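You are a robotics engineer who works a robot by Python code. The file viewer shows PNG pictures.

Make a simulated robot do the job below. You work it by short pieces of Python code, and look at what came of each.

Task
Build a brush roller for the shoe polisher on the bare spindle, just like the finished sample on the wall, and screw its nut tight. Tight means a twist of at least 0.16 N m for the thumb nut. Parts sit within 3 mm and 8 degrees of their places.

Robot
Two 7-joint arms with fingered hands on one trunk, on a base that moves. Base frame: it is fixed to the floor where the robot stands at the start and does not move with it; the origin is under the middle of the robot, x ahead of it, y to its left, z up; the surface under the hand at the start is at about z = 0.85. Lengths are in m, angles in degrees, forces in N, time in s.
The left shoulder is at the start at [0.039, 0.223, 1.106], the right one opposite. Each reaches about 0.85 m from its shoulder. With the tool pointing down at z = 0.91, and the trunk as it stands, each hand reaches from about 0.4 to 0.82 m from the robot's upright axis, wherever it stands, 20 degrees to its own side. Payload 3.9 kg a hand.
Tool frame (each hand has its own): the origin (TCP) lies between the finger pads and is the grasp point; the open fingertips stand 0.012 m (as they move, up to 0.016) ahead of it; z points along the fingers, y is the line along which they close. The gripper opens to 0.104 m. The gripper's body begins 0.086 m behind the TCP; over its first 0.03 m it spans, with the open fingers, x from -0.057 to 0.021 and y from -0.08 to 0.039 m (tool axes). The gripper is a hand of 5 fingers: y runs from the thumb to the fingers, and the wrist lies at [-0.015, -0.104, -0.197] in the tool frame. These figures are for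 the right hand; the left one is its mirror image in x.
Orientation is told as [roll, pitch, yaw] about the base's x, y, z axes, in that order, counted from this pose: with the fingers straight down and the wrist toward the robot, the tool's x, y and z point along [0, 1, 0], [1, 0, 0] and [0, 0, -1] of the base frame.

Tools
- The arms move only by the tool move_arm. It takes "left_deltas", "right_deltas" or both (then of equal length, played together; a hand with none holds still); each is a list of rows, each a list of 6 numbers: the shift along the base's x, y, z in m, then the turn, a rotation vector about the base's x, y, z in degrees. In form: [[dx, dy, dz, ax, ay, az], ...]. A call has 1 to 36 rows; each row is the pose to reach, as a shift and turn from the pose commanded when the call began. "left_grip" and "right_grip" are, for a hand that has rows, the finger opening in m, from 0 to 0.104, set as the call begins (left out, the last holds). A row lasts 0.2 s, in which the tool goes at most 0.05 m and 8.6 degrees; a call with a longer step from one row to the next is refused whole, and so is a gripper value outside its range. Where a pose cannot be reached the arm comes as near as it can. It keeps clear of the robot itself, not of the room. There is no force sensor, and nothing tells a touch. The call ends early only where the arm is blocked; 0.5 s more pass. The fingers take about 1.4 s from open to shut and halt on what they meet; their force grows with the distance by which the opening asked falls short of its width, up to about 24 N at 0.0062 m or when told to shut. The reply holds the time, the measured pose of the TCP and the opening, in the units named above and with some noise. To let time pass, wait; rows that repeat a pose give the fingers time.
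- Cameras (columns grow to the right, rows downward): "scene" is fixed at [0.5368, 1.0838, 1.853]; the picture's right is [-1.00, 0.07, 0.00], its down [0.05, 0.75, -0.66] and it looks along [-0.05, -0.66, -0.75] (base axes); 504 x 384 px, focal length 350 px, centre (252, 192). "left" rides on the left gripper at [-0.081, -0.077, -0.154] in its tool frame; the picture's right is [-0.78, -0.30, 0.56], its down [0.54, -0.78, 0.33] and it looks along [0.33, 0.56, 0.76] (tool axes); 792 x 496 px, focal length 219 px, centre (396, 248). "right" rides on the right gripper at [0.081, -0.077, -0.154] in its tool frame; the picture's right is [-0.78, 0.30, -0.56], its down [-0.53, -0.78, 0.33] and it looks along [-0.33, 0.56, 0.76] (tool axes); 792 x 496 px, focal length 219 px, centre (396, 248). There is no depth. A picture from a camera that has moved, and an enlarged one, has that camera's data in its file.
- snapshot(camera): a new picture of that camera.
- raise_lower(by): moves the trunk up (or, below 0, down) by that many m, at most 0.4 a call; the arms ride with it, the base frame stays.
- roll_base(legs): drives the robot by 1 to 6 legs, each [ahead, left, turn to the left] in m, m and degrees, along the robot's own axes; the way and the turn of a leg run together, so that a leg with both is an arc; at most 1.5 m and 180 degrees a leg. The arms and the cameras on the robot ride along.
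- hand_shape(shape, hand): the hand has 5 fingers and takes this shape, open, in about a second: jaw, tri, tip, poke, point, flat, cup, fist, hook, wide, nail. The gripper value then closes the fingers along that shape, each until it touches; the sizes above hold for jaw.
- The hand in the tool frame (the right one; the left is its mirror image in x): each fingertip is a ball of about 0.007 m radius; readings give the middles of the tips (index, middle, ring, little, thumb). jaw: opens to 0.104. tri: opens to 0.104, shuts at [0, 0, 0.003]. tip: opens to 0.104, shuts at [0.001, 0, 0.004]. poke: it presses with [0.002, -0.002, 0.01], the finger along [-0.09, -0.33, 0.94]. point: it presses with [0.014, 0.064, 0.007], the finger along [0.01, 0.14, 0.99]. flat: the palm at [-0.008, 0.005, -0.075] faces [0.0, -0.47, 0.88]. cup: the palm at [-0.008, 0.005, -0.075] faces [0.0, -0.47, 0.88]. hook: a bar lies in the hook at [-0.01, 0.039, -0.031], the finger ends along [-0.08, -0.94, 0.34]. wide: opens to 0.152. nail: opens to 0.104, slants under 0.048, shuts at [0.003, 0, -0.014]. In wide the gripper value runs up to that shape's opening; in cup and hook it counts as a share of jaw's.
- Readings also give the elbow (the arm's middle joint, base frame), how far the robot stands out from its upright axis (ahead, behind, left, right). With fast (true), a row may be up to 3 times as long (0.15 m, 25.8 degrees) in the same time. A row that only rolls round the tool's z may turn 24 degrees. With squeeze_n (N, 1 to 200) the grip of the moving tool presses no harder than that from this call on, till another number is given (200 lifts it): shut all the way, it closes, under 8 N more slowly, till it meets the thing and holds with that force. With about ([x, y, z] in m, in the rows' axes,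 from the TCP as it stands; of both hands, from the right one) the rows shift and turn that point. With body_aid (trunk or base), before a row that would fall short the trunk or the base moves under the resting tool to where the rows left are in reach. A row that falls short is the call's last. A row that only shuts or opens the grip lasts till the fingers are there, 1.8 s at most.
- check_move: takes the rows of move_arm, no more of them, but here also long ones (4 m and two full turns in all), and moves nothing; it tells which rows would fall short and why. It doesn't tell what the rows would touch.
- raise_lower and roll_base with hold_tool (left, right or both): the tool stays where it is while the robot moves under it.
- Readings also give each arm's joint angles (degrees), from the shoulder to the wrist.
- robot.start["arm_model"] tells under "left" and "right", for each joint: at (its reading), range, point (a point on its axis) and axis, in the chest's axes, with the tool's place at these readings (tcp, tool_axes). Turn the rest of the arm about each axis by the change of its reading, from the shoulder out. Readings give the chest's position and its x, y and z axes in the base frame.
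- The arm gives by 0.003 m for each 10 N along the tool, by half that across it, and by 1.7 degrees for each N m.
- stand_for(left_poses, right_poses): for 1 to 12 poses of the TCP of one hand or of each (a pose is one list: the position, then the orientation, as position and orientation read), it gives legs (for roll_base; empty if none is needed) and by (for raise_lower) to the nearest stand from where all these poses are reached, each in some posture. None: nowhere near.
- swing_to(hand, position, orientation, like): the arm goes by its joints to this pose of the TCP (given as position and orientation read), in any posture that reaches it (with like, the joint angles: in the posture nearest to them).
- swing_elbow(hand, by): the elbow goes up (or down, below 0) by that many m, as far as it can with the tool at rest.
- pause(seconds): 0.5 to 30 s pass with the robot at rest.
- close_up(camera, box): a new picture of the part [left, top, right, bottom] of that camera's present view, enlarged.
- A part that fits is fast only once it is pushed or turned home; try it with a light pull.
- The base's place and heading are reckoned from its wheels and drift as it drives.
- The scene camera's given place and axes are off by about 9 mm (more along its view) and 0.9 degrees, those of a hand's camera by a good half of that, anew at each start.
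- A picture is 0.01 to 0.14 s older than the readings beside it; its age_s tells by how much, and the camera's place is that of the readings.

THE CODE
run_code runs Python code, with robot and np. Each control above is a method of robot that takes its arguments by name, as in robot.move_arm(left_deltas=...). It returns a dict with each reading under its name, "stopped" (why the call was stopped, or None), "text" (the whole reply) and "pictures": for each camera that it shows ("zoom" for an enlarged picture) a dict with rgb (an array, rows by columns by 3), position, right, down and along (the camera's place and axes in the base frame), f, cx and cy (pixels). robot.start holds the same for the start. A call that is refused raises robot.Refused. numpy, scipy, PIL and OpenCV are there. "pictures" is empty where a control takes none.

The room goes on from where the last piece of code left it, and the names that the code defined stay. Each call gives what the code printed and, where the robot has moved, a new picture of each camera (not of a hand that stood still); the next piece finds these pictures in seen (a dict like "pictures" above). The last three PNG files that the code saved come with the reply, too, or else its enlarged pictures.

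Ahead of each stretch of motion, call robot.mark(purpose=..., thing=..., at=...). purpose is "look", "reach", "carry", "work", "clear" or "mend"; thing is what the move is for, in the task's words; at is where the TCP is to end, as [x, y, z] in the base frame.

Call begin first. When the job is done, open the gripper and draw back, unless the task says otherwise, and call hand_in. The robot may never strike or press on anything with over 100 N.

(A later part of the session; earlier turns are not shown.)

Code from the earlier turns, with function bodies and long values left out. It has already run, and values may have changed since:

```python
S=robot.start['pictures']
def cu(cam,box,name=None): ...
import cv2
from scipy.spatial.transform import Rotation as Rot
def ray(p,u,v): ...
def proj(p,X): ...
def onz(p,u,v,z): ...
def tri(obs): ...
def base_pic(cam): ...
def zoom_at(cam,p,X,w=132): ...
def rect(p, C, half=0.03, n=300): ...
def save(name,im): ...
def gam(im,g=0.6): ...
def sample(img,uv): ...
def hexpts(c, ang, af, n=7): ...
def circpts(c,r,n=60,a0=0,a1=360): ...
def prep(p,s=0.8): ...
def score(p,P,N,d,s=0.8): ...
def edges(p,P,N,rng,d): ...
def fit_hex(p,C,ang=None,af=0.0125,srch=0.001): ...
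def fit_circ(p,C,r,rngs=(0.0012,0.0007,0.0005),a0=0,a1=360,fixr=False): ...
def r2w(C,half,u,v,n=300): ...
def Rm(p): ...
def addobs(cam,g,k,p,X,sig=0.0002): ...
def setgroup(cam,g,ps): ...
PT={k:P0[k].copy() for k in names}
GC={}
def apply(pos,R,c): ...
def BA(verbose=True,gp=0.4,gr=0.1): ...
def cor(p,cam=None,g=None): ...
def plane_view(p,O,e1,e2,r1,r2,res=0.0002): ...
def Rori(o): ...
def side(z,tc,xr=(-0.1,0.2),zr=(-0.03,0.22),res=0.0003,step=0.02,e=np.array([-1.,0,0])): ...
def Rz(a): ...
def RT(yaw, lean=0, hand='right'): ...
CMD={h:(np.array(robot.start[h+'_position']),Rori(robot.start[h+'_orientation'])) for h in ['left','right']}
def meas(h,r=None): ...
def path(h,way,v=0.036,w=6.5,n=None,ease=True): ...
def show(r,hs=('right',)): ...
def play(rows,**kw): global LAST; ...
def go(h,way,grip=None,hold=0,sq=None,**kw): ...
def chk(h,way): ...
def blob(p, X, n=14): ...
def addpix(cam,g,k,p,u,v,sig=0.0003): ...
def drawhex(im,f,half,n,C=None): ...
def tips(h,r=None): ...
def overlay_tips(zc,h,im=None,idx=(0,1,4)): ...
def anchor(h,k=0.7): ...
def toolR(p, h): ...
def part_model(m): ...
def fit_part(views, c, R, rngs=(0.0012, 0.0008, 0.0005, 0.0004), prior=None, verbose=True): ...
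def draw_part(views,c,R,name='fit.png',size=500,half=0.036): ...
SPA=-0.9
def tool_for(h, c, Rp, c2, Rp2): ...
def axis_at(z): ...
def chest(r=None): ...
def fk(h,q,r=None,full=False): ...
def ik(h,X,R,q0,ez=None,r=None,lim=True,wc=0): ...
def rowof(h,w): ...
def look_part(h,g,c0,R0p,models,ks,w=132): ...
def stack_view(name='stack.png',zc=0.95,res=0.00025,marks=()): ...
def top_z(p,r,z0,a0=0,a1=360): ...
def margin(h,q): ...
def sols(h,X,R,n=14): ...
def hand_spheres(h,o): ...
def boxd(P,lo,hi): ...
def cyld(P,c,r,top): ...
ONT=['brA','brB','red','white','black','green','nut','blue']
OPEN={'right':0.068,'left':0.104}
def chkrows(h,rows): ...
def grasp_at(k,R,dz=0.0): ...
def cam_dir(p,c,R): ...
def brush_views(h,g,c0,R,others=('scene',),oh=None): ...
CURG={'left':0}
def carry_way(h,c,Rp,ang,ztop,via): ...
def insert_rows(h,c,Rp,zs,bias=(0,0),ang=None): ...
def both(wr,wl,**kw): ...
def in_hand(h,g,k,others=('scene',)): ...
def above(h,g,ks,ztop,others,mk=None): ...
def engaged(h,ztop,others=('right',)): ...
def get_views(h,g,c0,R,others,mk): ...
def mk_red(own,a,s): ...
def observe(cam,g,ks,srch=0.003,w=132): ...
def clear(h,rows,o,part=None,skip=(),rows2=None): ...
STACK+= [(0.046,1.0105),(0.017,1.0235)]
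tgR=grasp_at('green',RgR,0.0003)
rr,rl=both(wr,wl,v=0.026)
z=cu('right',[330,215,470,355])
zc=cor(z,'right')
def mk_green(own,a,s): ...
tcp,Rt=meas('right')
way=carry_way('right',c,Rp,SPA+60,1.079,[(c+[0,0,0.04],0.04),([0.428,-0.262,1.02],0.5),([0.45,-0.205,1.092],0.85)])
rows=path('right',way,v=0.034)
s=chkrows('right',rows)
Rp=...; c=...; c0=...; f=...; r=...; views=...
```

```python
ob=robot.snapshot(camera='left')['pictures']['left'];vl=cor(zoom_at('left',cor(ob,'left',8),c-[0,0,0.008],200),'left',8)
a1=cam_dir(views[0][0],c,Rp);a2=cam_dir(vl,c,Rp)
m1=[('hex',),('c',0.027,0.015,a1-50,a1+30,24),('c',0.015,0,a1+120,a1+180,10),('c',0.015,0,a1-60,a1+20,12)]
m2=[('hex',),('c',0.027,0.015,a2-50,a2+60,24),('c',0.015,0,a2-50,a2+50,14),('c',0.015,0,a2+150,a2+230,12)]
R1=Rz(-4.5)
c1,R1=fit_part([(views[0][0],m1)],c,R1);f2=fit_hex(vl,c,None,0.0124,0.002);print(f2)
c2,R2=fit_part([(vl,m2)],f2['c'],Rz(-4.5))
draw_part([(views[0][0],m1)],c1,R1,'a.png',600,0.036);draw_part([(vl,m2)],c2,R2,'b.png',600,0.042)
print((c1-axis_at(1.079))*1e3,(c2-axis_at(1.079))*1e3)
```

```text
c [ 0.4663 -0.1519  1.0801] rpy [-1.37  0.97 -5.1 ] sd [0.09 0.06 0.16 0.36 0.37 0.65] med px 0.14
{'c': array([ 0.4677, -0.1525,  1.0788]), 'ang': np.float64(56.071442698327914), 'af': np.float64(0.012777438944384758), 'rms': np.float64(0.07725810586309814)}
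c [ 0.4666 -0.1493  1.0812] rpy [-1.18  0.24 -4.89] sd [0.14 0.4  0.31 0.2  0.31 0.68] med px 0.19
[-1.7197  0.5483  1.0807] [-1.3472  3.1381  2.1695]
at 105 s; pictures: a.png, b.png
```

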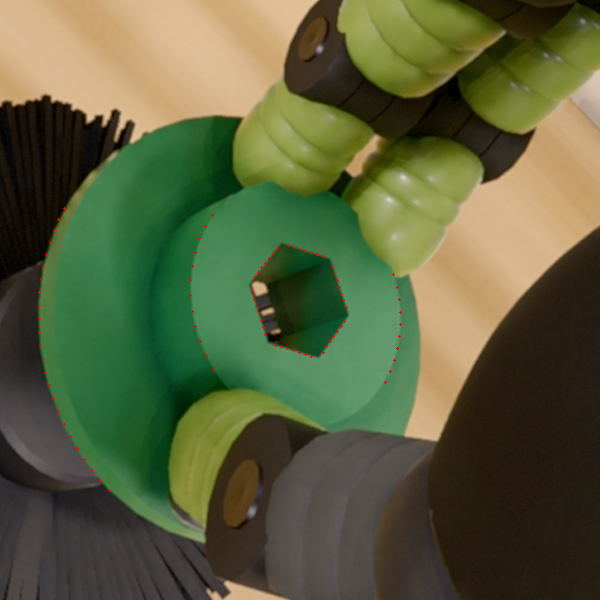

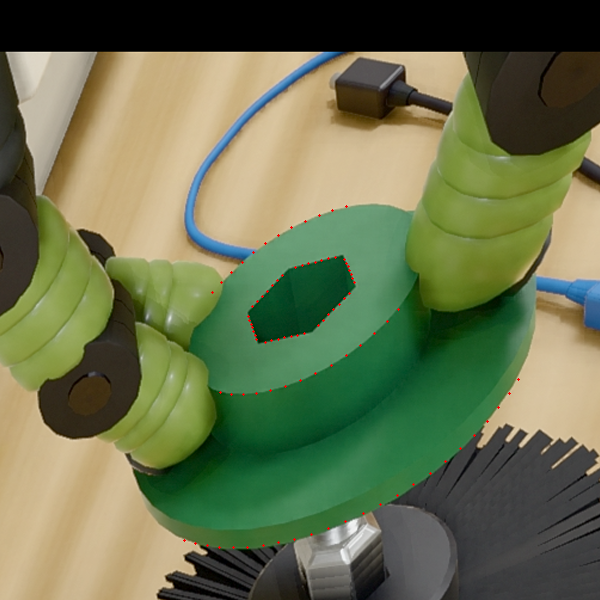

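```python
c=np.array([0.4669,-0.1522,1.0792]);Rp=Rot.from_euler('xyz',[-1.2,0.6,-5.0],degrees=True).as_matrix()
rows=insert_rows('right',c,Rp,[1.076,1.071,1.064,1.058,1.054,1.051,1.048,1.045,1.043])
r=play({'right':rows});print(r['right_fingertips'])
def mk_green2(own,a,s):
    return [('c',0.027,0.015,a-50,a+30,24),('c',0.015,0,a+120,a+180,10),('c',0.015,0,a-60,a+20,12)] if own else [('c',0.027,0.015,a-50,a+60,24),('c',0.015,0,a-50,a+50,14)]
c0=axis_at(1.043);views=get_views('right',None,c0,Rz(SPA),('left',),mk_green2)
c,Rp=fit_part(views,c0,Rz(SPA),rngs=(0.002,0.0012,0.0008,0.0005));print('off',(c-c0)*1e3);draw_part(views,c,Rp,half=0.04)
```

```text
t 107.1 stopped None base [-0.0057, 0.0029, -0.1] chest [0.001, -0.0006, 1.1089]
right [ 0.4705 -0.152   1.0413] [0.9, -0.7, 16.3] open 0.02 err mm [-0.2  0.6 -1.6] deg [-0.13  0.2  -0.19] J [-36.5, 133.0, 58.3, 118.1, -89.9, 56.0, -124.7] elbow [0.2059, -0.452, 1.2704]
["right joints allow a turn about the tool's z of: [60.0, -30.0]"]
[[0.0101, 0.0156, 0.0039], [-0.0093, 0.0147, 0.0029], [-0.025, -0.0045, -0.066], [-0.0369, -0.0044, -0.0711], [0.0006, -0.0217, 0.0026]]
c [ 0.4674 -0.1521  1.042 ] rpy [ 2.29 -0.04  4.31] sd [0.08 0.15 0.2  0.46 0.56 1.2 ] med px 0.29
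off [-0.5682  0.2844 -0.9772]
at 107 s; pictures: scene, right, fit.png
```

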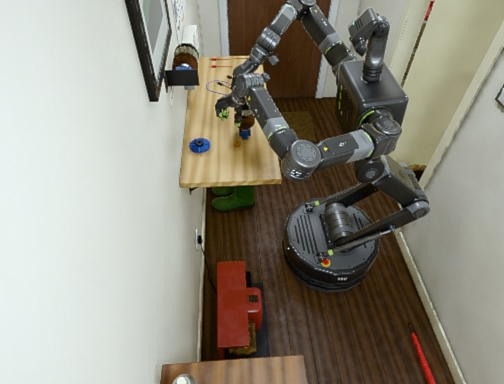

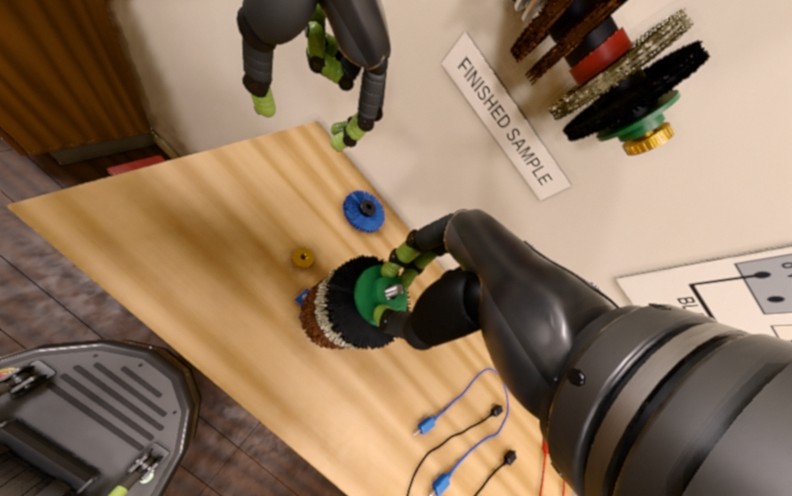

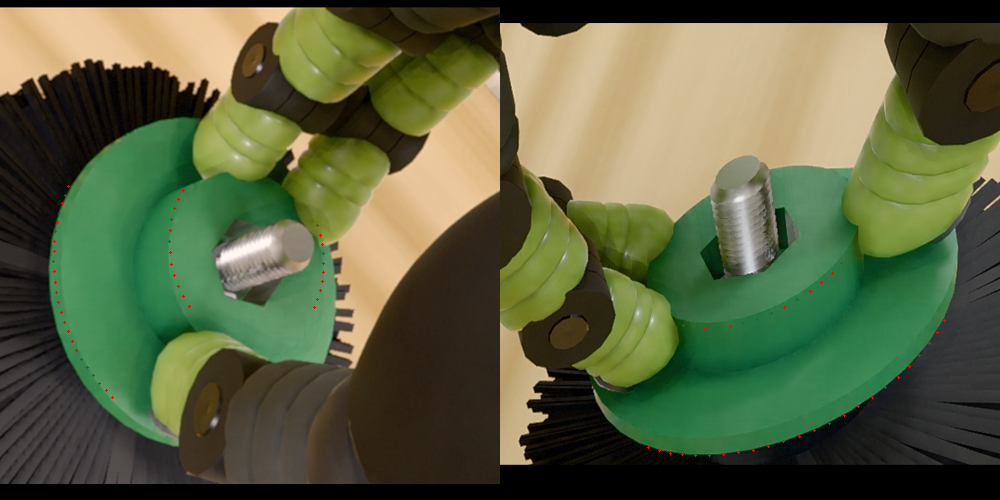

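```python
r=play({'right':np.array([[0.0002,-0.0002,-0.002,0,0,0],[0.0002,-0.0002,-0.0042,0,0,0]])})
robot.mark(purpose='clear',thing='green flange',at=CMD['right'][0].tolist())
r=play({'right':np.zeros((1,6))},right_grip=0.046);OPEN['right']=0.046
STACK+=[(0.027,1.026),(0.015,1.038)]
c0=axis_at(1.038);views=get_views('right',None,c0,Rz(SPA),('left',),mk_green2)
c,Rp=fit_part(views,c0,Rz(SPA),rngs=(0.002,0.0012,0.0008,0.0005));print('off',(c-c0)*1e3);draw_part(views,c,Rp,half=0.04)
p=views[1][0];d=axis_at(1.05)-p['position'];e1=np.cross(d,[0,0,1]);e1/=np.linalg.norm(e1);dh=d*[1,1,0]/np.linalg.norm(d[:2])
im=plane_view(p,axis_at(0)-dh*0.004,e1,np.array([0,0,1.]),(-0.01,0.00999),(1.03001,1.065),0.00005).copy()
for z in np.arange(1.03,1.065,0.001):
    y=int((1.065-z)/0.00005);cv2.line(im,(0,y),(12,y),(255,0,0),1)
    if round(z*1000)%5==0: cv2.putText(im,'%.3f'%z,(14,y+4),0,0.4,(255,0,0))
ob=robot.snapshot(camera='left')['pictures']['left'];pn=cor(zoom_at('left',cor(ob,'left',8),PT['nut'],100),'left',8)
fn=fit_circ(pn,PT['nut'],0.0148);print(fn,PT['nut'])
save('a.png',np.hstack([im,rect(pn,PT['nut'],0.025,700)]))
```

```text
t 108.1 stopped None base [-0.0057, 0.0029, -0.1] chest [0.0005, -0.0005, 1.109]
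right [ 0.4691 -0.1523  1.0394] [1.1, -0.7, 16.2] open 0.0194 err mm [-1.8  0.5  0.7] deg [ 0.06  0.26 -0.28] J [-36.8, 133.0, 58.1, 118.2, -90.4, 55.6, -124.4] elbow [0.2068, -0.4511, 1.2709]
["right joints allow a turn about the tool's z of: [60.0, -30.0]"]
t 109.8 stopped None base [-0.0057, 0.0029, -0.1] chest [0.0013, -0.0008, 1.1089]
right [ 0.4708 -0.1534  1.0392] [1.0, -0.7, 16.2] open 0.0455 err mm [-0.1 -0.6  0.5] deg [-0.03  0.23 -0.29] J [-36.8, 133.0, 58.0, 118.3, -90.6, 55.6, -124.4] elbow [0.2068, -0.4511, 1.2709]
["right joints allow a turn about the tool's z of: [60.0, -30.0]"]
c [ 0.4683 -0.1528  1.0369] rpy [ 2.71 -3.34  9.01] sd [0.19 0.21 0.33 1.32 0.54 7.4 ] med px 0.26
off [ 0.3227 -0.4303 -1.0814]
{'c': array([ 0.5061, -0.0674,  0.8668]), 'r': np.float64(0.015164069842381557), 'rms': np.float64(0.12848777370228393)} [ 0.5062 -0.0672  0.8668]
at 110 s; pictures: scene, right, fit.png, a.png
```

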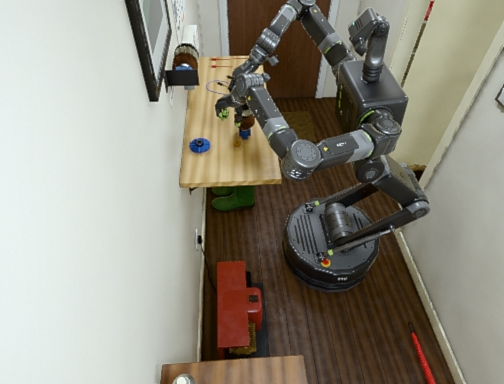

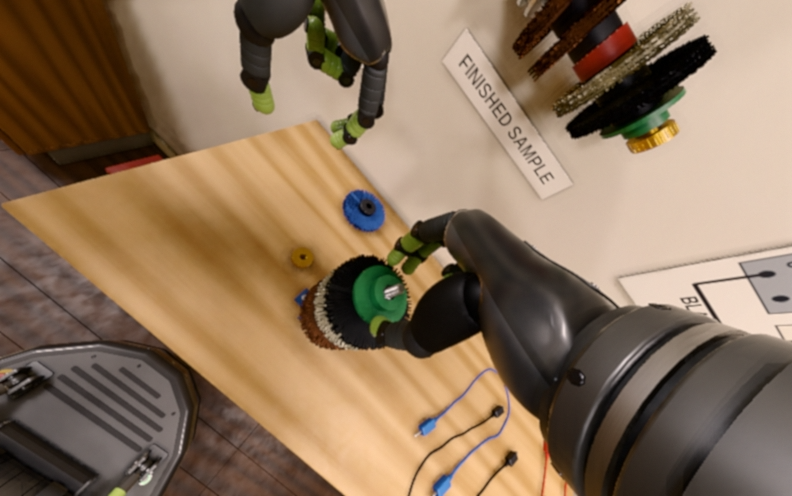

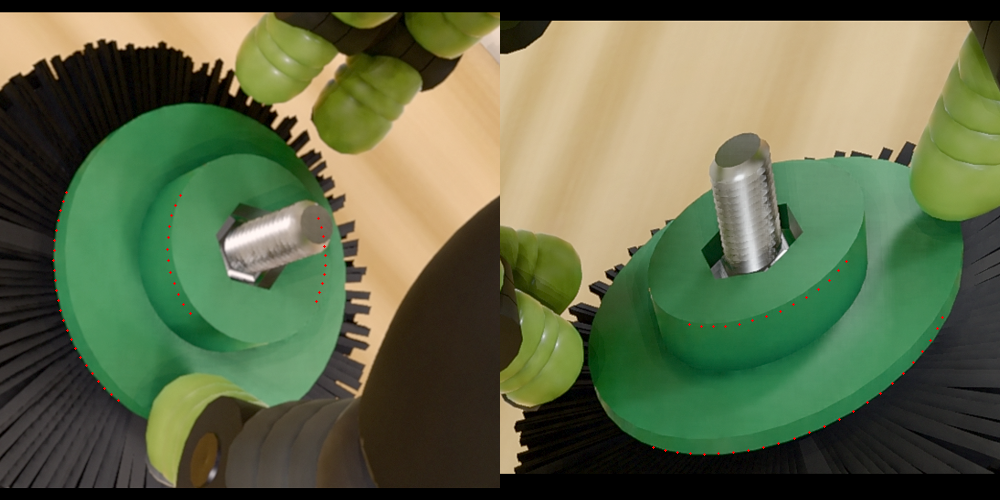

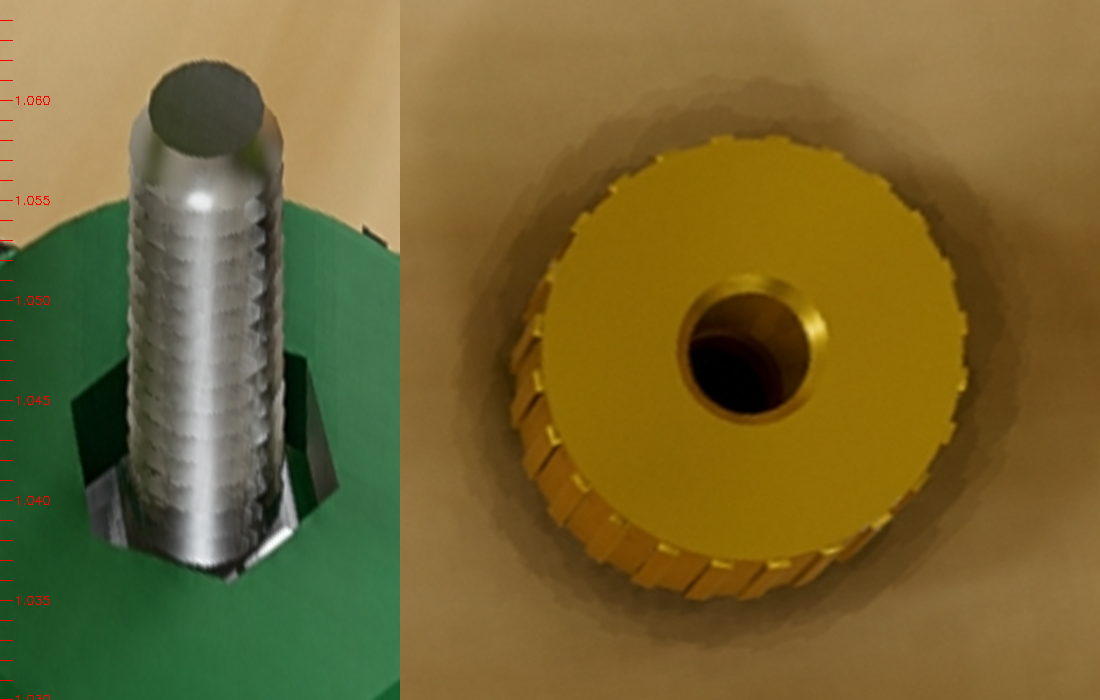

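```python
p,R=CMD['right']
wr=[(p+[0.002,-0.005,0.028],RT(17)),([0.468,-0.23,1.085],RT(21)),([0.45,-0.385,1.04],RT(26))]
RgL=RT(-38,0,'left');GOFF=np.array([0,-0.0015,0]);tgL=grasp_at('nut',RgL,-0.001)
wl=[(tgL+[0.006,0.022,0.09],RT(-41,0,'left')),(tgL+[0,0.001,0.028],RgL),(tgL,RgL)]
rr,rl=both(wr,wl,v=0.028)
clear('right',rr,0.046,rows2=rl);clear('left',rl,0.048,rows2=rr,skip=['nut'])
s=robot.check_move(right_deltas=rr.tolist(),left_deltas=rl.tolist())['text'].split('\n')[0];print(s)
if s.startswith('every'):
    robot.mark(purpose='reach',thing='thumb nut',at=tgL.tolist())
    r=play({'right':rr,'left':rl});print(tips('left'))
    z=cu('left',[322,215,462,355]);zc=cor(z,'left');save('a.png',overlay_tips(zc,'left'))
    f=fit_circ(zc,PT['nut'],0.015,rngs=(0.002,0.001,0.0005));print(f,(f['c']-PT['nut'])*1e3)
```

```text
right 12 rows; clearance mm: {'spindle': (12, 1.0), 'stack': (1, 0.0), 'sample': (92, 3.75), 'wall': (197, 2.0), 'transf': (171, 12.0), 'other': (68, 1.5), 'parts': (169, 0.0)}
left 12 rows; clearance mm: {'spindle': (62, 12.0), 'stack': (23, 12.0), 'sample': (43, 0.0), 'wall': (150, 0.0), 'transf': (300, 10.5), 'other': (68, 1.5), 'parts': (60, 12.0)}
right hand would fall short: row 10, 11, 12 (row 10: joint 7 at its end (1 is at the shoulder); short by 0.021 m and 1.0 degrees; another posture of the arm reaches the last pose; with body_aid the robot looks for a place from which the rows are in reach)
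at 110 s; pictures: scene
```

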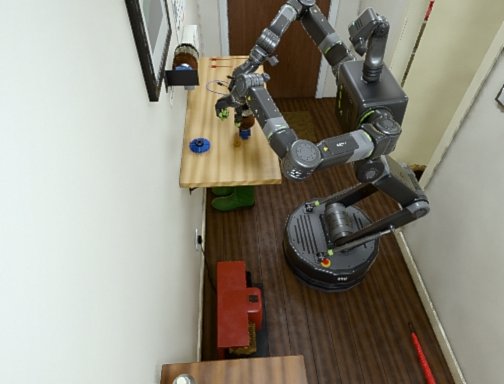

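```python
wr=[(p+[0.002,-0.005,0.028],RT(16)),([0.468,-0.23,1.09],RT(15)),([0.45,-0.375,1.085],RT(13))]
rr,rl=both(wr,wl,v=0.028)
clear('right',rr,0.046,rows2=rl);clear('left',rl,0.048,rows2=rr,skip=['nut'])
s=robot.check_move(right_deltas=rr.tolist(),left_deltas=rl.tolist())['text'].split('\n')[0];print(s)
if s.startswith('every'):
    robot.mark(purpose='reach',thing='thumb nut',at=tgL.tolist())
    r=play({'right':rr,'left':rl});print(tips('left'))
    z=cu('left',[322,215,462,355]);zc=cor(z,'left');save('a.png',overlay_tips(zc,'left'))
    f=fit_circ(zc,PT['nut'],0.015,rngs=(0.002,0.001,0.0005));print(f,(f['c']-PT['nut'])*1e3)
```

```text
right 12 rows; clearance mm: {'spindle': (12, 1.0), 'stack': (1, 0.0), 'sample': (90, 4.0), 'wall': (197, 2.0), 'transf': (183, 12.0), 'other': (66, 1.75), 'parts': (169, 0.0)}
left 12 rows; clearance mm: {'spindle': (62, 12.0), 'stack': (23, 12.0), 'sample': (43, 0.0), 'wall': (150, 0.0), 'transf': (300, 10.5), 'other': (66, 1.75), 'parts': (60, 12.0)}
every row is in reach
t 112.7 stopped None base [-0.0057, 0.0029, -0.1] chest [0.0011, -0.0014, 1.1093]
right [ 0.4504 -0.3759  1.083 ] [0.3, -0.1, 13.3] open 0.0461 err mm [ 0.4 -0.9 -2. ] deg [ 0.31 -0.03  0.3 ] J [-23.5, 103.5, 54.1, 107.3, -80.9, 73.0, -163.5] elbow [0.0954, -0.5395, 1.1788]
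left [ 0.506  -0.0673  0.8644] [0.0, -0.2, -38.1] open 0.0477 err mm [-1.4  0.8 -1.4] deg [-0.12 -0.16 -0.1 ] J [87.1, 17.5, -86.7, 96.6, 56.0, -64.1, 46.3] elbow [0.3553, 0.3031, 1.0558]
["left joints allow a turn about the tool's z of: [120.0, -130.0]", "right joints allow a turn about the tool's z of: [140.0, 0.0]"]
[[ 0.5239 -0.0926  0.8606]
 [ 0.5363 -0.0795  0.8599]
 [ 0.5163 -0.0433  0.9188]
 [ 0.5215 -0.034   0.9266]
 [ 0.4806 -0.0475  0.8613]]
{'c': array([ 0.5055, -0.0669,  0.8668]), 'r': np.float64(0.015025803272402036), 'rms': np.float64(0.05909460319604065)} [-0.7401  0.3331  0.    ]
at 113 s; pictures: scene, right, left, a.png
```

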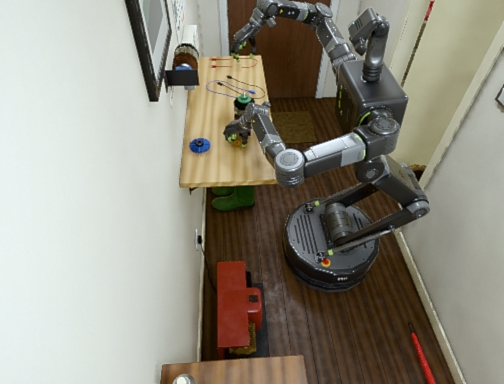

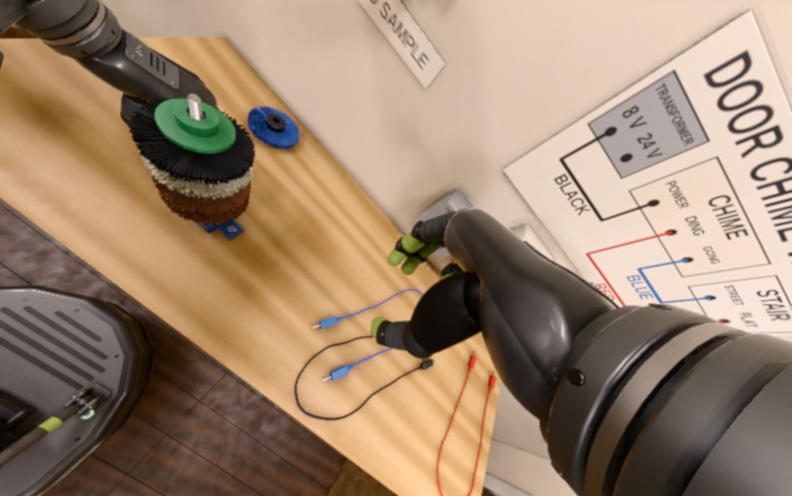

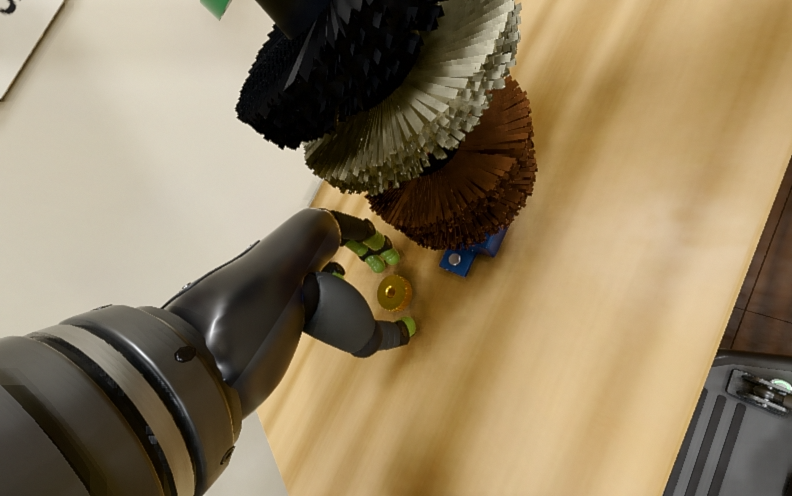

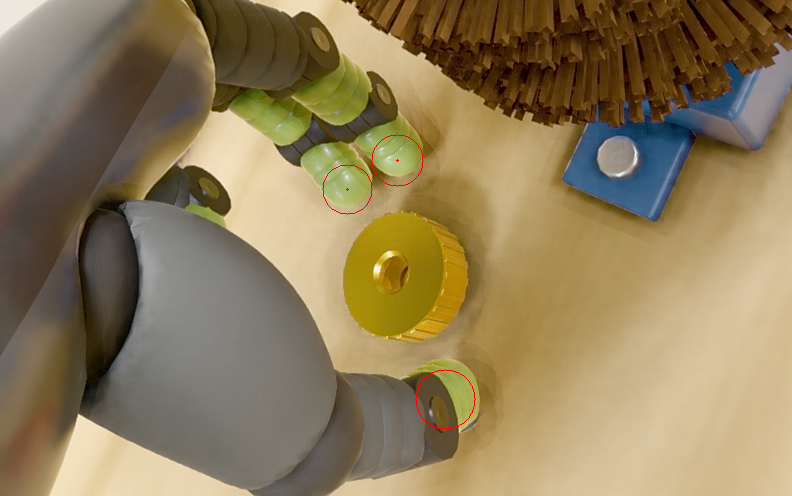

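```python
r=play({'left':np.zeros((1,6))},left_grip=0.0,squeeze_n=12);print(r['left_fingertips'],r['left_opening'])
def mk_nut(own,a,s):
    if own: return [('c',0.0053,0,0,360,30),('c',0.015,0,a+130,a+230,16),('c',0.015,0,a-15,a+65,14),('c',0.0152,0.011,a-15,a+60,14)]
    return [('c',0.0053,0,0,360,30),('c',0.015,0,a-50,a+50,14),('c',0.0152,0.011,a-50,a+50,14)]
tcp,Rt=meas('left');c0=tcp+Rt@np.array([0.0,-0.002,0]);c0[2]=PT['nut'][2]
views=get_views('left',None,c0,np.eye(3),(),mk_nut)
f=fit_circ(views[0][0],c0,0.0053,rngs=(0.0015,0.0008,0.0004),fixr=True);print(f)
c,Rp=fit_part(views,f['c'],np.eye(3),rngs=(0.0008,0.0005,0.0004));draw_part(views,c,Rp,size=700,half=0.03)
```

```text
t 114.3 stopped None base [-0.0057, 0.0029, -0.1] chest [0.0012, -0.0015, 1.1093]
left [ 0.5059 -0.0674  0.8645] [0.0, -0.2, -38.1] open 0.0218 err mm [-1.5  0.7 -1.3] deg [-0.12 -0.16 -0.1 ] J [87.1, 17.5, -86.7, 96.6, 56.0, -64.1, 46.3] elbow [0.3553, 0.3031, 1.0558]
["left joints allow a turn about the tool's z of: [120.0, -130.0]"]
[[-0.0094, 0.0167, 0.0038], [0.009, 0.0168, 0.0037], [0.025, -0.0072, -0.0559], [0.0375, -0.0075, -0.063], [-0.0002, -0.0223, 0.0029]] 0.0218
{'c': array([ 0.5059, -0.0669,  0.8668]), 'r': np.float64(0.005299708409181576), 'rms': np.float64(0.08559749251217029)}
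c [ 0.5036 -0.0675  0.8698] rpy [ 1.71  1.33 17.87] sd [2.1  0.43 2.86 0.6  0.58 7.25] med px 0.23
at 114 s; pictures: scene, left, fit.png
```

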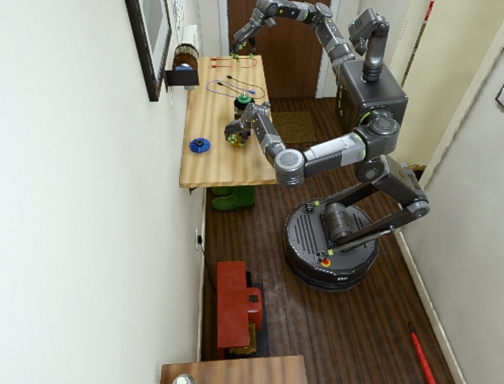

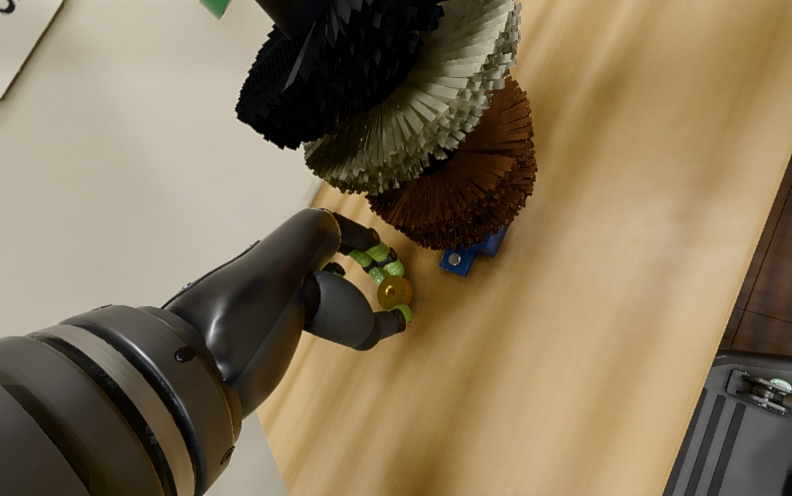

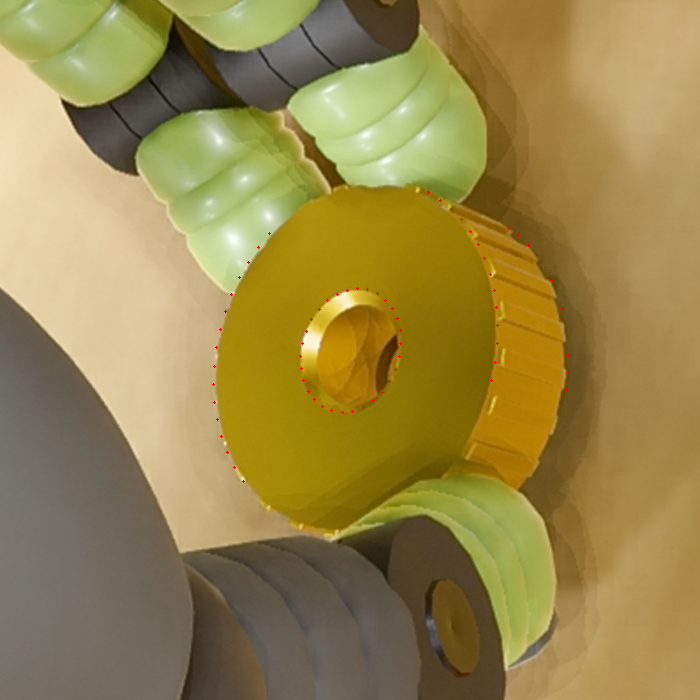

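```python
c=np.array([0.5057,-0.0669,0.8668]);Rp=np.eye(3)
for dy in [65,73,80]:
    way=carry_way('left',c,Rp,dy,1.078,[(c+[0.001,0.003,0.04],0.03),([0.505,-0.06,1.0],0.45),([0.488,-0.105,1.085],0.8)])
    rows=path('left',way,v=0.034,w=7.5);clear('left',rows,0.025,part=(0.016,0.016),skip=['nut']);print(dy,chkrows('left',rows))
    w2=[tool_for('left',c,Rp,axis_at(1.06),Rz(a)) for a in np.arange(dy,-131,-15)]
    p0,Ra=CMD['left']
    rr=[rowof('left',w) for w in way+w2]
    print('   ',[round(a-38) for a in np.arange(dy,-131,-15)],chkrows('left',rr))
```

```text
left 13 rows; clearance mm: {'spindle': (9, 13.0), 'stack': (23, 0.0), 'sample': (73, 9.0), 'wall': (166, 5.5), 'transf': (298, 13.0), 'other': (54, 12.0), 'parts': (62, 0.0)}
65 every row is in reach
    [27, 12, -3, -18, -33, -48, -63, -78, -93, -108, -123, -138, -153, -168] left hand would fall short: row 18, 19 (row 18: joint 2 at its end (1 is at the shoulder); short by 0.0 m and 12.0 degrees; no clear posture reaches the last pose from here; it does with the base 0.1 m ahead and 0.0 to the left; it does with the tool turned by [-16.0, -25.0, 0.0] degrees about the base axes; with body_aid the robot looks for a place from which the rows are in reach)
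left 14 rows; clearance mm: {'spindle': (9, 14.0), 'stack': (23, 0.0), 'sample': (74, 10.0), 'wall': (166, 5.5), 'transf': (301, 14.0), 'other': (43, 14.0), 'parts': (62, 0.0)}
73 every row is in reach
    [35, 20, 5, -10, -25, -40, -55, -70, -85, -100, -115, -130, -145, -160] left hand would fall short: row 18, 19 (row 18: joint 2 at its end (1 is at the shoulder); short by 0.0 m and 3.0 degrees; no clear posture reaches the last pose from here; it does with the base 0.1 m ahead and 0.0 to the left; it does with the tool turned by [-13.0, -27.0, 0.0] degrees about the base axes; with body_aid the robot looks for a place from which the rows are in reach)
left 16 rows; clearance mm: {'spindle': (9, 16.0), 'stack': (23, 0.0), 'sample': (75, 11.0), 'wall': (166, 6.0), 'transf': (295, 16.0), 'other': (34, 16.0), 'parts': (62, 0.0)}
80 left hand would fall short: row 15, 16 (row 15: the arm would meet the robot's body; short by 0.005 m and 1.0 degrees; the last pose is in reach with the trunk moved by 0.05 m; with body_aid the robot looks for a place from which the rows are in reach)
    [42, 27, 12, -3, -18, -33, -48, -63, -78, -93, -108, -123, -138, -153, -168] left hand would fall short: row 4, 5, 6, 19, 20 (row 4: the arm would meet the robot's body; short by 0.007 m and 2.0 degrees; no clear posture reaches the last pose from here; it does with the base 0.1 m ahead and 0.0 to the left; it does with the tool turned by [-16.0, -25.0, 0.0] degrees about the base axes; with body_aid the robot looks for a place from which the rows are in reach)
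at 114 s; pictures: scene
```

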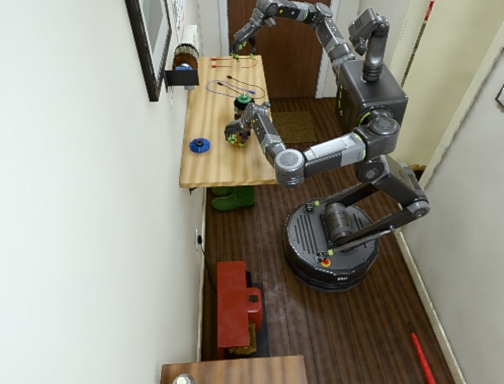

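```python
observe('right',17,['blue']);CURG['right']=17
ob=robot.snapshot(camera='right')['pictures']['right'];pr=cor(zoom_at('right',cor(ob,'right',17),PT['tip'],100),'right',17)
ft=fit_circ(pr,PT['tip'],0.0029,rngs=(0.0012,0.0006,0.0003),fixr=True);print('tip in right cam',(ft['c']-PT['tip'])*1e3,ft['rms'])
im=rect(pr,PT['tip'],0.012,400).copy();d=ft['c']-PT['tip'];cv2.circle(im,(int(200-d[1]/0.024*400),int(200-d[0]/0.024*400)),48,(255,0,0),1);save('tip.png',im)
TIPR=(pr,ft)
way=carry_way('left',c,Rp,66,1.078,[(c+[0.001,0.003,0.04],0.03),([0.505,-0.06,1.0],0.45),([0.488,-0.105,1.085],0.8)])
rows=path('left',way,v=0.034,w=7.5)
robot.mark(purpose='carry',thing='thumb nut',at=[0.469,-0.151,1.069])
r=play({'left':rows});print(r['left_fingertips']);ONT.remove('nut')
z=cu('left',[342,235,462,345]);save('a.png',gam(z['rgb']))
```

```text
blue ok d mm [-0.3 -0.1  0. ] ang 58.7 af 12.21 rms 0.022
tip in right cam [-0.3441  0.1308  0.    ] 0.05994568020888469
t 117.4 stopped None base [-0.0057, 0.0029, -0.1] chest [-0.0012, -0.0033, 1.1111]
left [ 0.4695 -0.153   1.0761] [0.0, -0.1, 27.7] open 0.019 err mm [-0.3 -1.6 -0.9] deg [ 0.05 -0.09 -0.3 ] J [122.7, -16.2, -90.3, 66.0, 81.3, -104.9, 104.8] elbow [0.3128, 0.1118, 1.2499]
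["left joints allow a turn about the tool's z of: [160.0, -10.0]"]
[[-0.0093, 0.0159, 0.0043], [0.0092, 0.0171, 0.0047], [0.0246, -0.0039, -0.0649], [0.0367, -0.0046, -0.0694], [0.0, -0.0203, 0.0027]]
at 117 s; pictures: scene, left, tip.png, a.png
```

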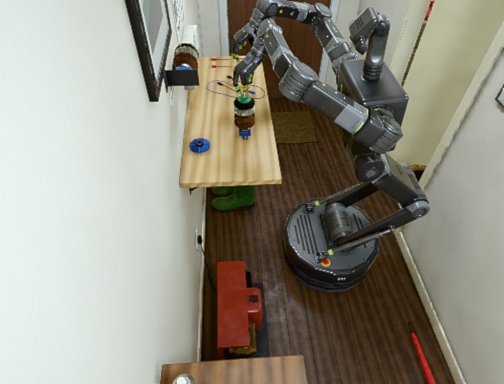

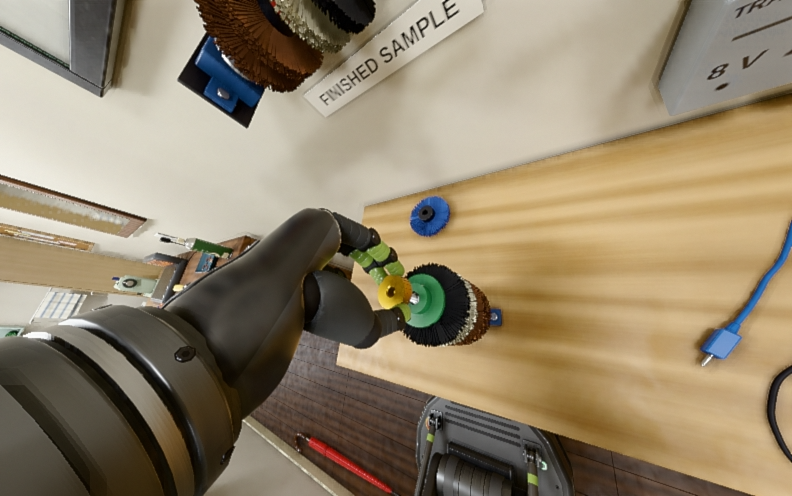

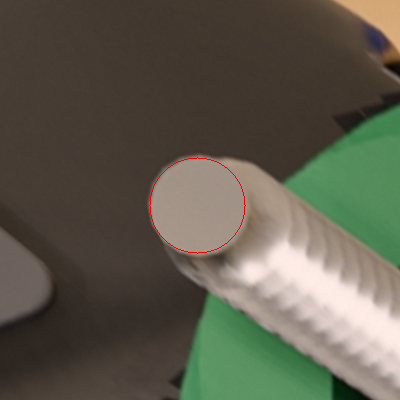

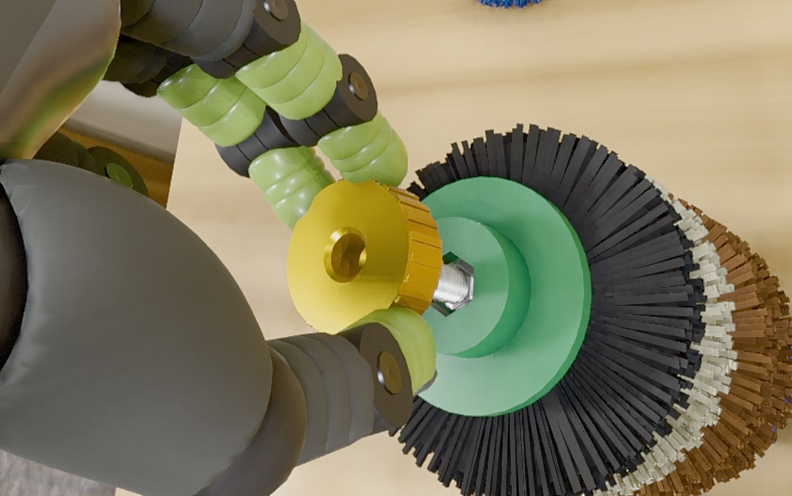

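```python
def cams_at(X,w=(130,130,48)):
    out=[]
    for o,ww in zip(('left','right','scene'),w):
        if o=='scene': out.append(cor(zoom_at('scene',cor(S['scene'],'scene',0),X,ww),'scene',0))
        else:
            ob=robot.snapshot(camera=o)['pictures'][o];out.append(cor(zoom_at(o,cor(ob,o),X,ww),o))
    return out
vs3=cams_at(axis_at(1.052),(130,170,48))
for p in vs3:
    a=cam_dir(p,axis_at(1.03),np.eye(3))
    f=fit_circ(p,axis_at(1.026),0.027,a0=a-80,a1=a+80,fixr=True);f2=fit_circ(p,axis_at(1.038),0.015,a0=a-80,a1=a+80,fixr=True)
    print(p['cam'],round(a),((f['c']-axis_at(1.026))*1e3).round(2),round(f['rms'],3),((f2['c']-axis_at(1.038))*1e3).round(2),round(f2['rms'],3))
c0=axis_at(1.078)
views=[(p,mk_nut(i==0,cam_dir(p,c0,np.eye(3)),-1)) for i,p in enumerate(vs3)]
f=fit_circ(vs3[0],c0,0.0053,rngs=(0.0025,0.0015,0.0008,0.0004),fixr=True);print(f)
c,Rp=fit_part(views,f['c'],np.eye(3),rngs=(0.0015,0.001,0.0006,0.0004));print((c-c0)*1e3);draw_part(views,c,Rp,size=520,half=0.04)
```

```text
left -103 [-0.66 -0.7   0.  ] 0.072 [-0.28  0.95  0.  ] 0.021
right -125 [0.   0.31 0.  ] 0.034 [0.07 0.39 0.  ] 0.021
scene 86 [-0.27 -1.23  0.  ] 0.029 [-0.28 -1.25  0.  ] 0.072
{'c': array([ 0.4674, -0.1515,  1.078 ]), 'r': np.float64(0.005299776682715759), 'rms': np.float64(0.09738485646519747)}
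c [ 0.4673 -0.1517  1.0781] rpy [ -2.51  -2.12 -14.42] sd [0.04 0.04 0.05 0.26 0.43 1.1 ] med px 0.37
[-0.6779  0.7471  0.1289]
at 117 s; pictures: fit.png
```

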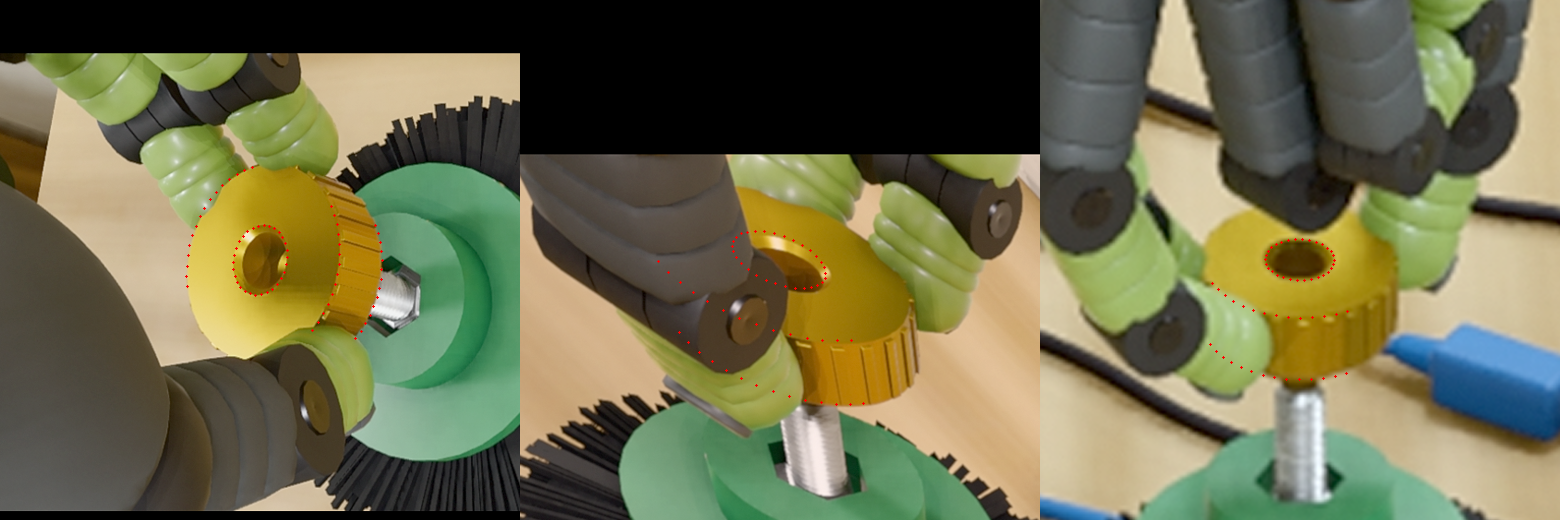

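```python
ims=[]
for p in vs3:
    d=c-p['position'];e1=np.cross(d,[0,0,1]);e1/=np.linalg.norm(e1);dh=d*[1,1,0]/np.linalg.norm(d[:2])
    im=gam(plane_view(p,axis_at(0)-dh*0.0145,e1,np.array([0,0,1.]),(-0.02,0.01999),(1.05001,1.10),0.00008),0.8).copy()
    for x in range(50,500,100):
        for y in range(0,625,12): im[y:y+4,x]=(255,0,0)
    print(p['cam'],'right of picture =',e1);ims.append(im)
save('a.png',np.hstack(ims))
def fit5(views,c,R,n=3):
    for i in range(n):
        c,R=fit_part(views,c,R,rngs=(0.0006,0.0004),verbose=False)
        z=R[:,2];ax=np.cross([0,0,1],z);R=Rot.from_rotvec(ax/np.linalg.norm(ax)*np.arccos(z[2])).as_matrix()
    print('c',c,'tilt',Rot.from_matrix(R).as_rotvec(degrees=True).round(2));return c,R
a=[cam_dir(p,c,np.eye(3)) for p in vs3]
views=[(vs3[0],[('c',0.0053,0,0,360,30),('c',0.0148,0,a[0]+140,a[0]+260,16),('c',0.0148,0,a[0]-20,a[0]+60,14),('c',0.015,0.011,a[0]-20,a[0]+55,14)]),
       (vs3[1],[('c',0.0053,0,a[1]+60,a[1]+200,12),('c',0.0148,0,a[1]+15,a[1]+70,12),('c',0.015,0.011,a[1]+15,a[1]+70,12),('c',0.0148,0,a[1]+90,a[1]+130,8)]),
       (vs3[2],[('c',0.0053,0,0,360,20),('c',0.0148,0,a[2]-15,a[2]+70,12),('c',0.015,0.011,a[2]-10,a[2]+65,12)])]
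c,Rp=fit5(views,c,np.eye(3));draw_part(views,c,Rp,size=520,half=0.025)
for v in views: fit5([v],c,Rp,2)
```

```text
left right of picture = [ 0.9742 -0.2256  0.    ]
right right of picture = [ 0.824  -0.5666  0.    ]
scene right of picture = [-0.998   0.0636  0.    ]
c [ 0.4675 -0.1519  1.078 ] tilt [-1.15  2.87  0.  ]
c [ 0.4672 -0.1522  1.0789] tilt [-2.92 -0.07  0.  ]
c [ 0.468  -0.1517  1.0774] tilt [-2.37 -0.09  0.  ]
c [ 0.47   -0.1138  1.1017] tilt [-4.22 -0.23  0.  ]
at 117 s; pictures: a.png, fit.png
```

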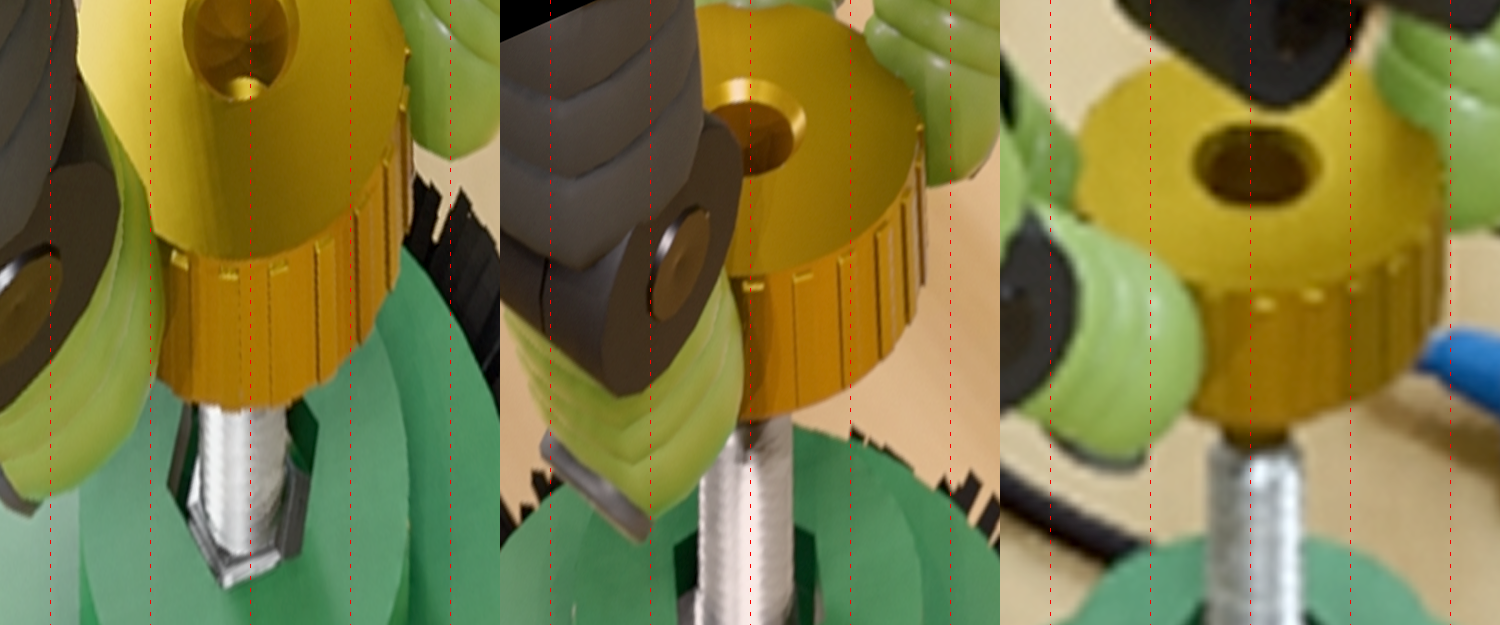

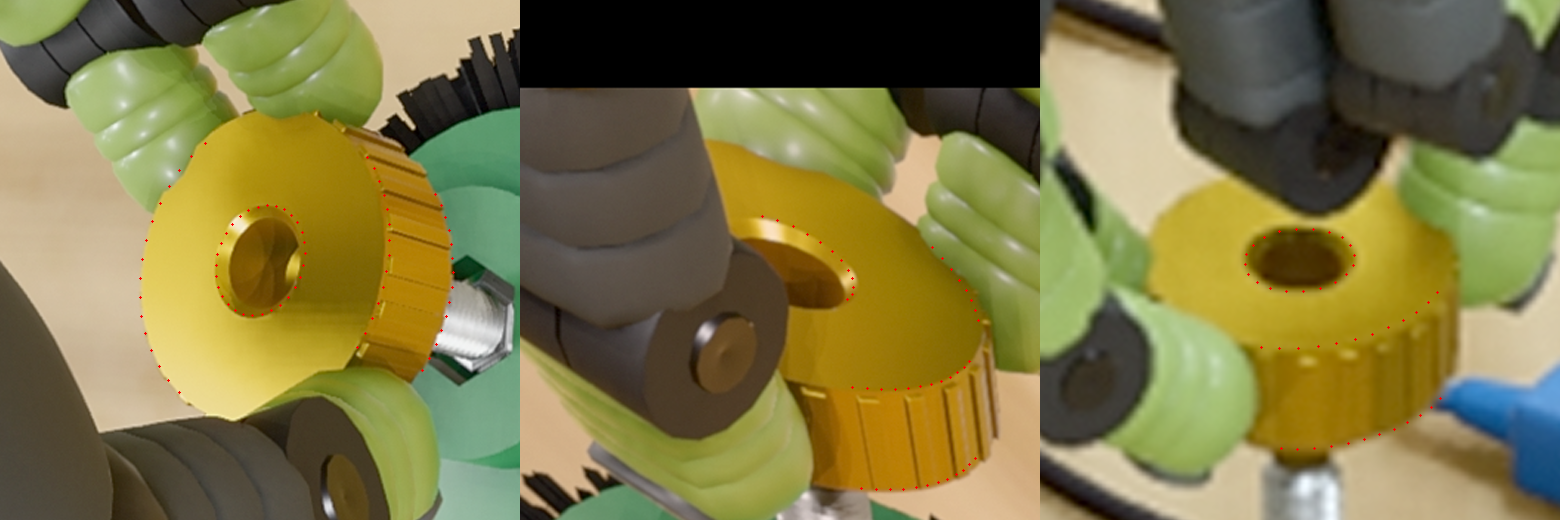

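```python
robot.mark(purpose='carry',thing='thumb nut',at=[0.4697,-0.153,1.065])
r=play({'left':np.array([[0.0001,-0.0002,-dz,0,0,0] for dz in (0.002,0.0045,0.007,0.009,0.011)])});print(r['left_fingertips'])
def nut_look(z0,name='fit.png',draw=True):
    vs=cams_at(axis_at(z0-0.008),(110,130,44));out=[]
    for p in vs:
        f=fit_circ(p,axis_at(z0),0.0053,rngs=(0.002,0.001,0.0005,0.0004),fixr=True)
        o=p['position'];d=f['c']-o;ax=axis_at(0);t=((ax-o)[:2]@d[:2])/(d[:2]@d[:2]);X=o+t*d
        out.append((p['cam'],round(X[2],4),round(f['rms'],2)))
    print(out)
    ims=[]
    for p in vs:
        d=axis_at(z0)-p['position'];e1=np.cross(d,[0,0,1]);e1/=np.linalg.norm(e1)
        im=gam(plane_view(p,axis_at(0),e1,np.array([0,0,1.]),(-0.025,0.02499),(1.02001,1.09),0.0001),0.8).copy()
        for z in np.arange(1.02,1.09,0.001):
            y=int((1.09-z)/0.0001);k=round(z*1000)%5==0;cv2.line(im,(0,y),(14 if k else 6,y),(255,0,0),1)
            if k: cv2.putText(im,'%.3f'%z,(16,y+4),0,0.4,(255,0,0))
        y=int((1.09-z0)/0.0001);cv2.drawMarker(im,(250,y),(0,0,255),0,14,1);ims.append(im)
    if draw: save(name,np.hstack(ims))
    return vs
vs=nut_look(1.068)
```

```text
t 118.8 stopped None base [-0.0057, 0.0029, -0.1] chest [-0.0013, -0.0034, 1.1111]
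left [ 0.4691 -0.152   1.0654] [0.1, -0.1, 27.6] open 0.019 err mm [-0.8 -0.4 -0.6] deg [ 0.14 -0.04 -0.4 ] J [121.6, -15.9, -90.9, 67.2, 80.7, -104.4, 105.8] elbow [0.317, 0.1133, 1.2424]
["left joints allow a turn about the tool's z of: [160.0, -10.0]"]
[[-0.0093, 0.0159, 0.0043], [0.0075, 0.017, 0.0048], [0.0246, -0.0039, -0.0649], [0.0367, -0.0046, -0.0694], [0.0, -0.0203, 0.0027]]
[('left', np.float64(1.0705), np.float64(0.07)), ('right', np.float64(1.0666), np.float64(0.05)), ('scene', np.float64(1.0668), np.float64(0.14))]
at 119 s; pictures: scene, left, fit.png
```

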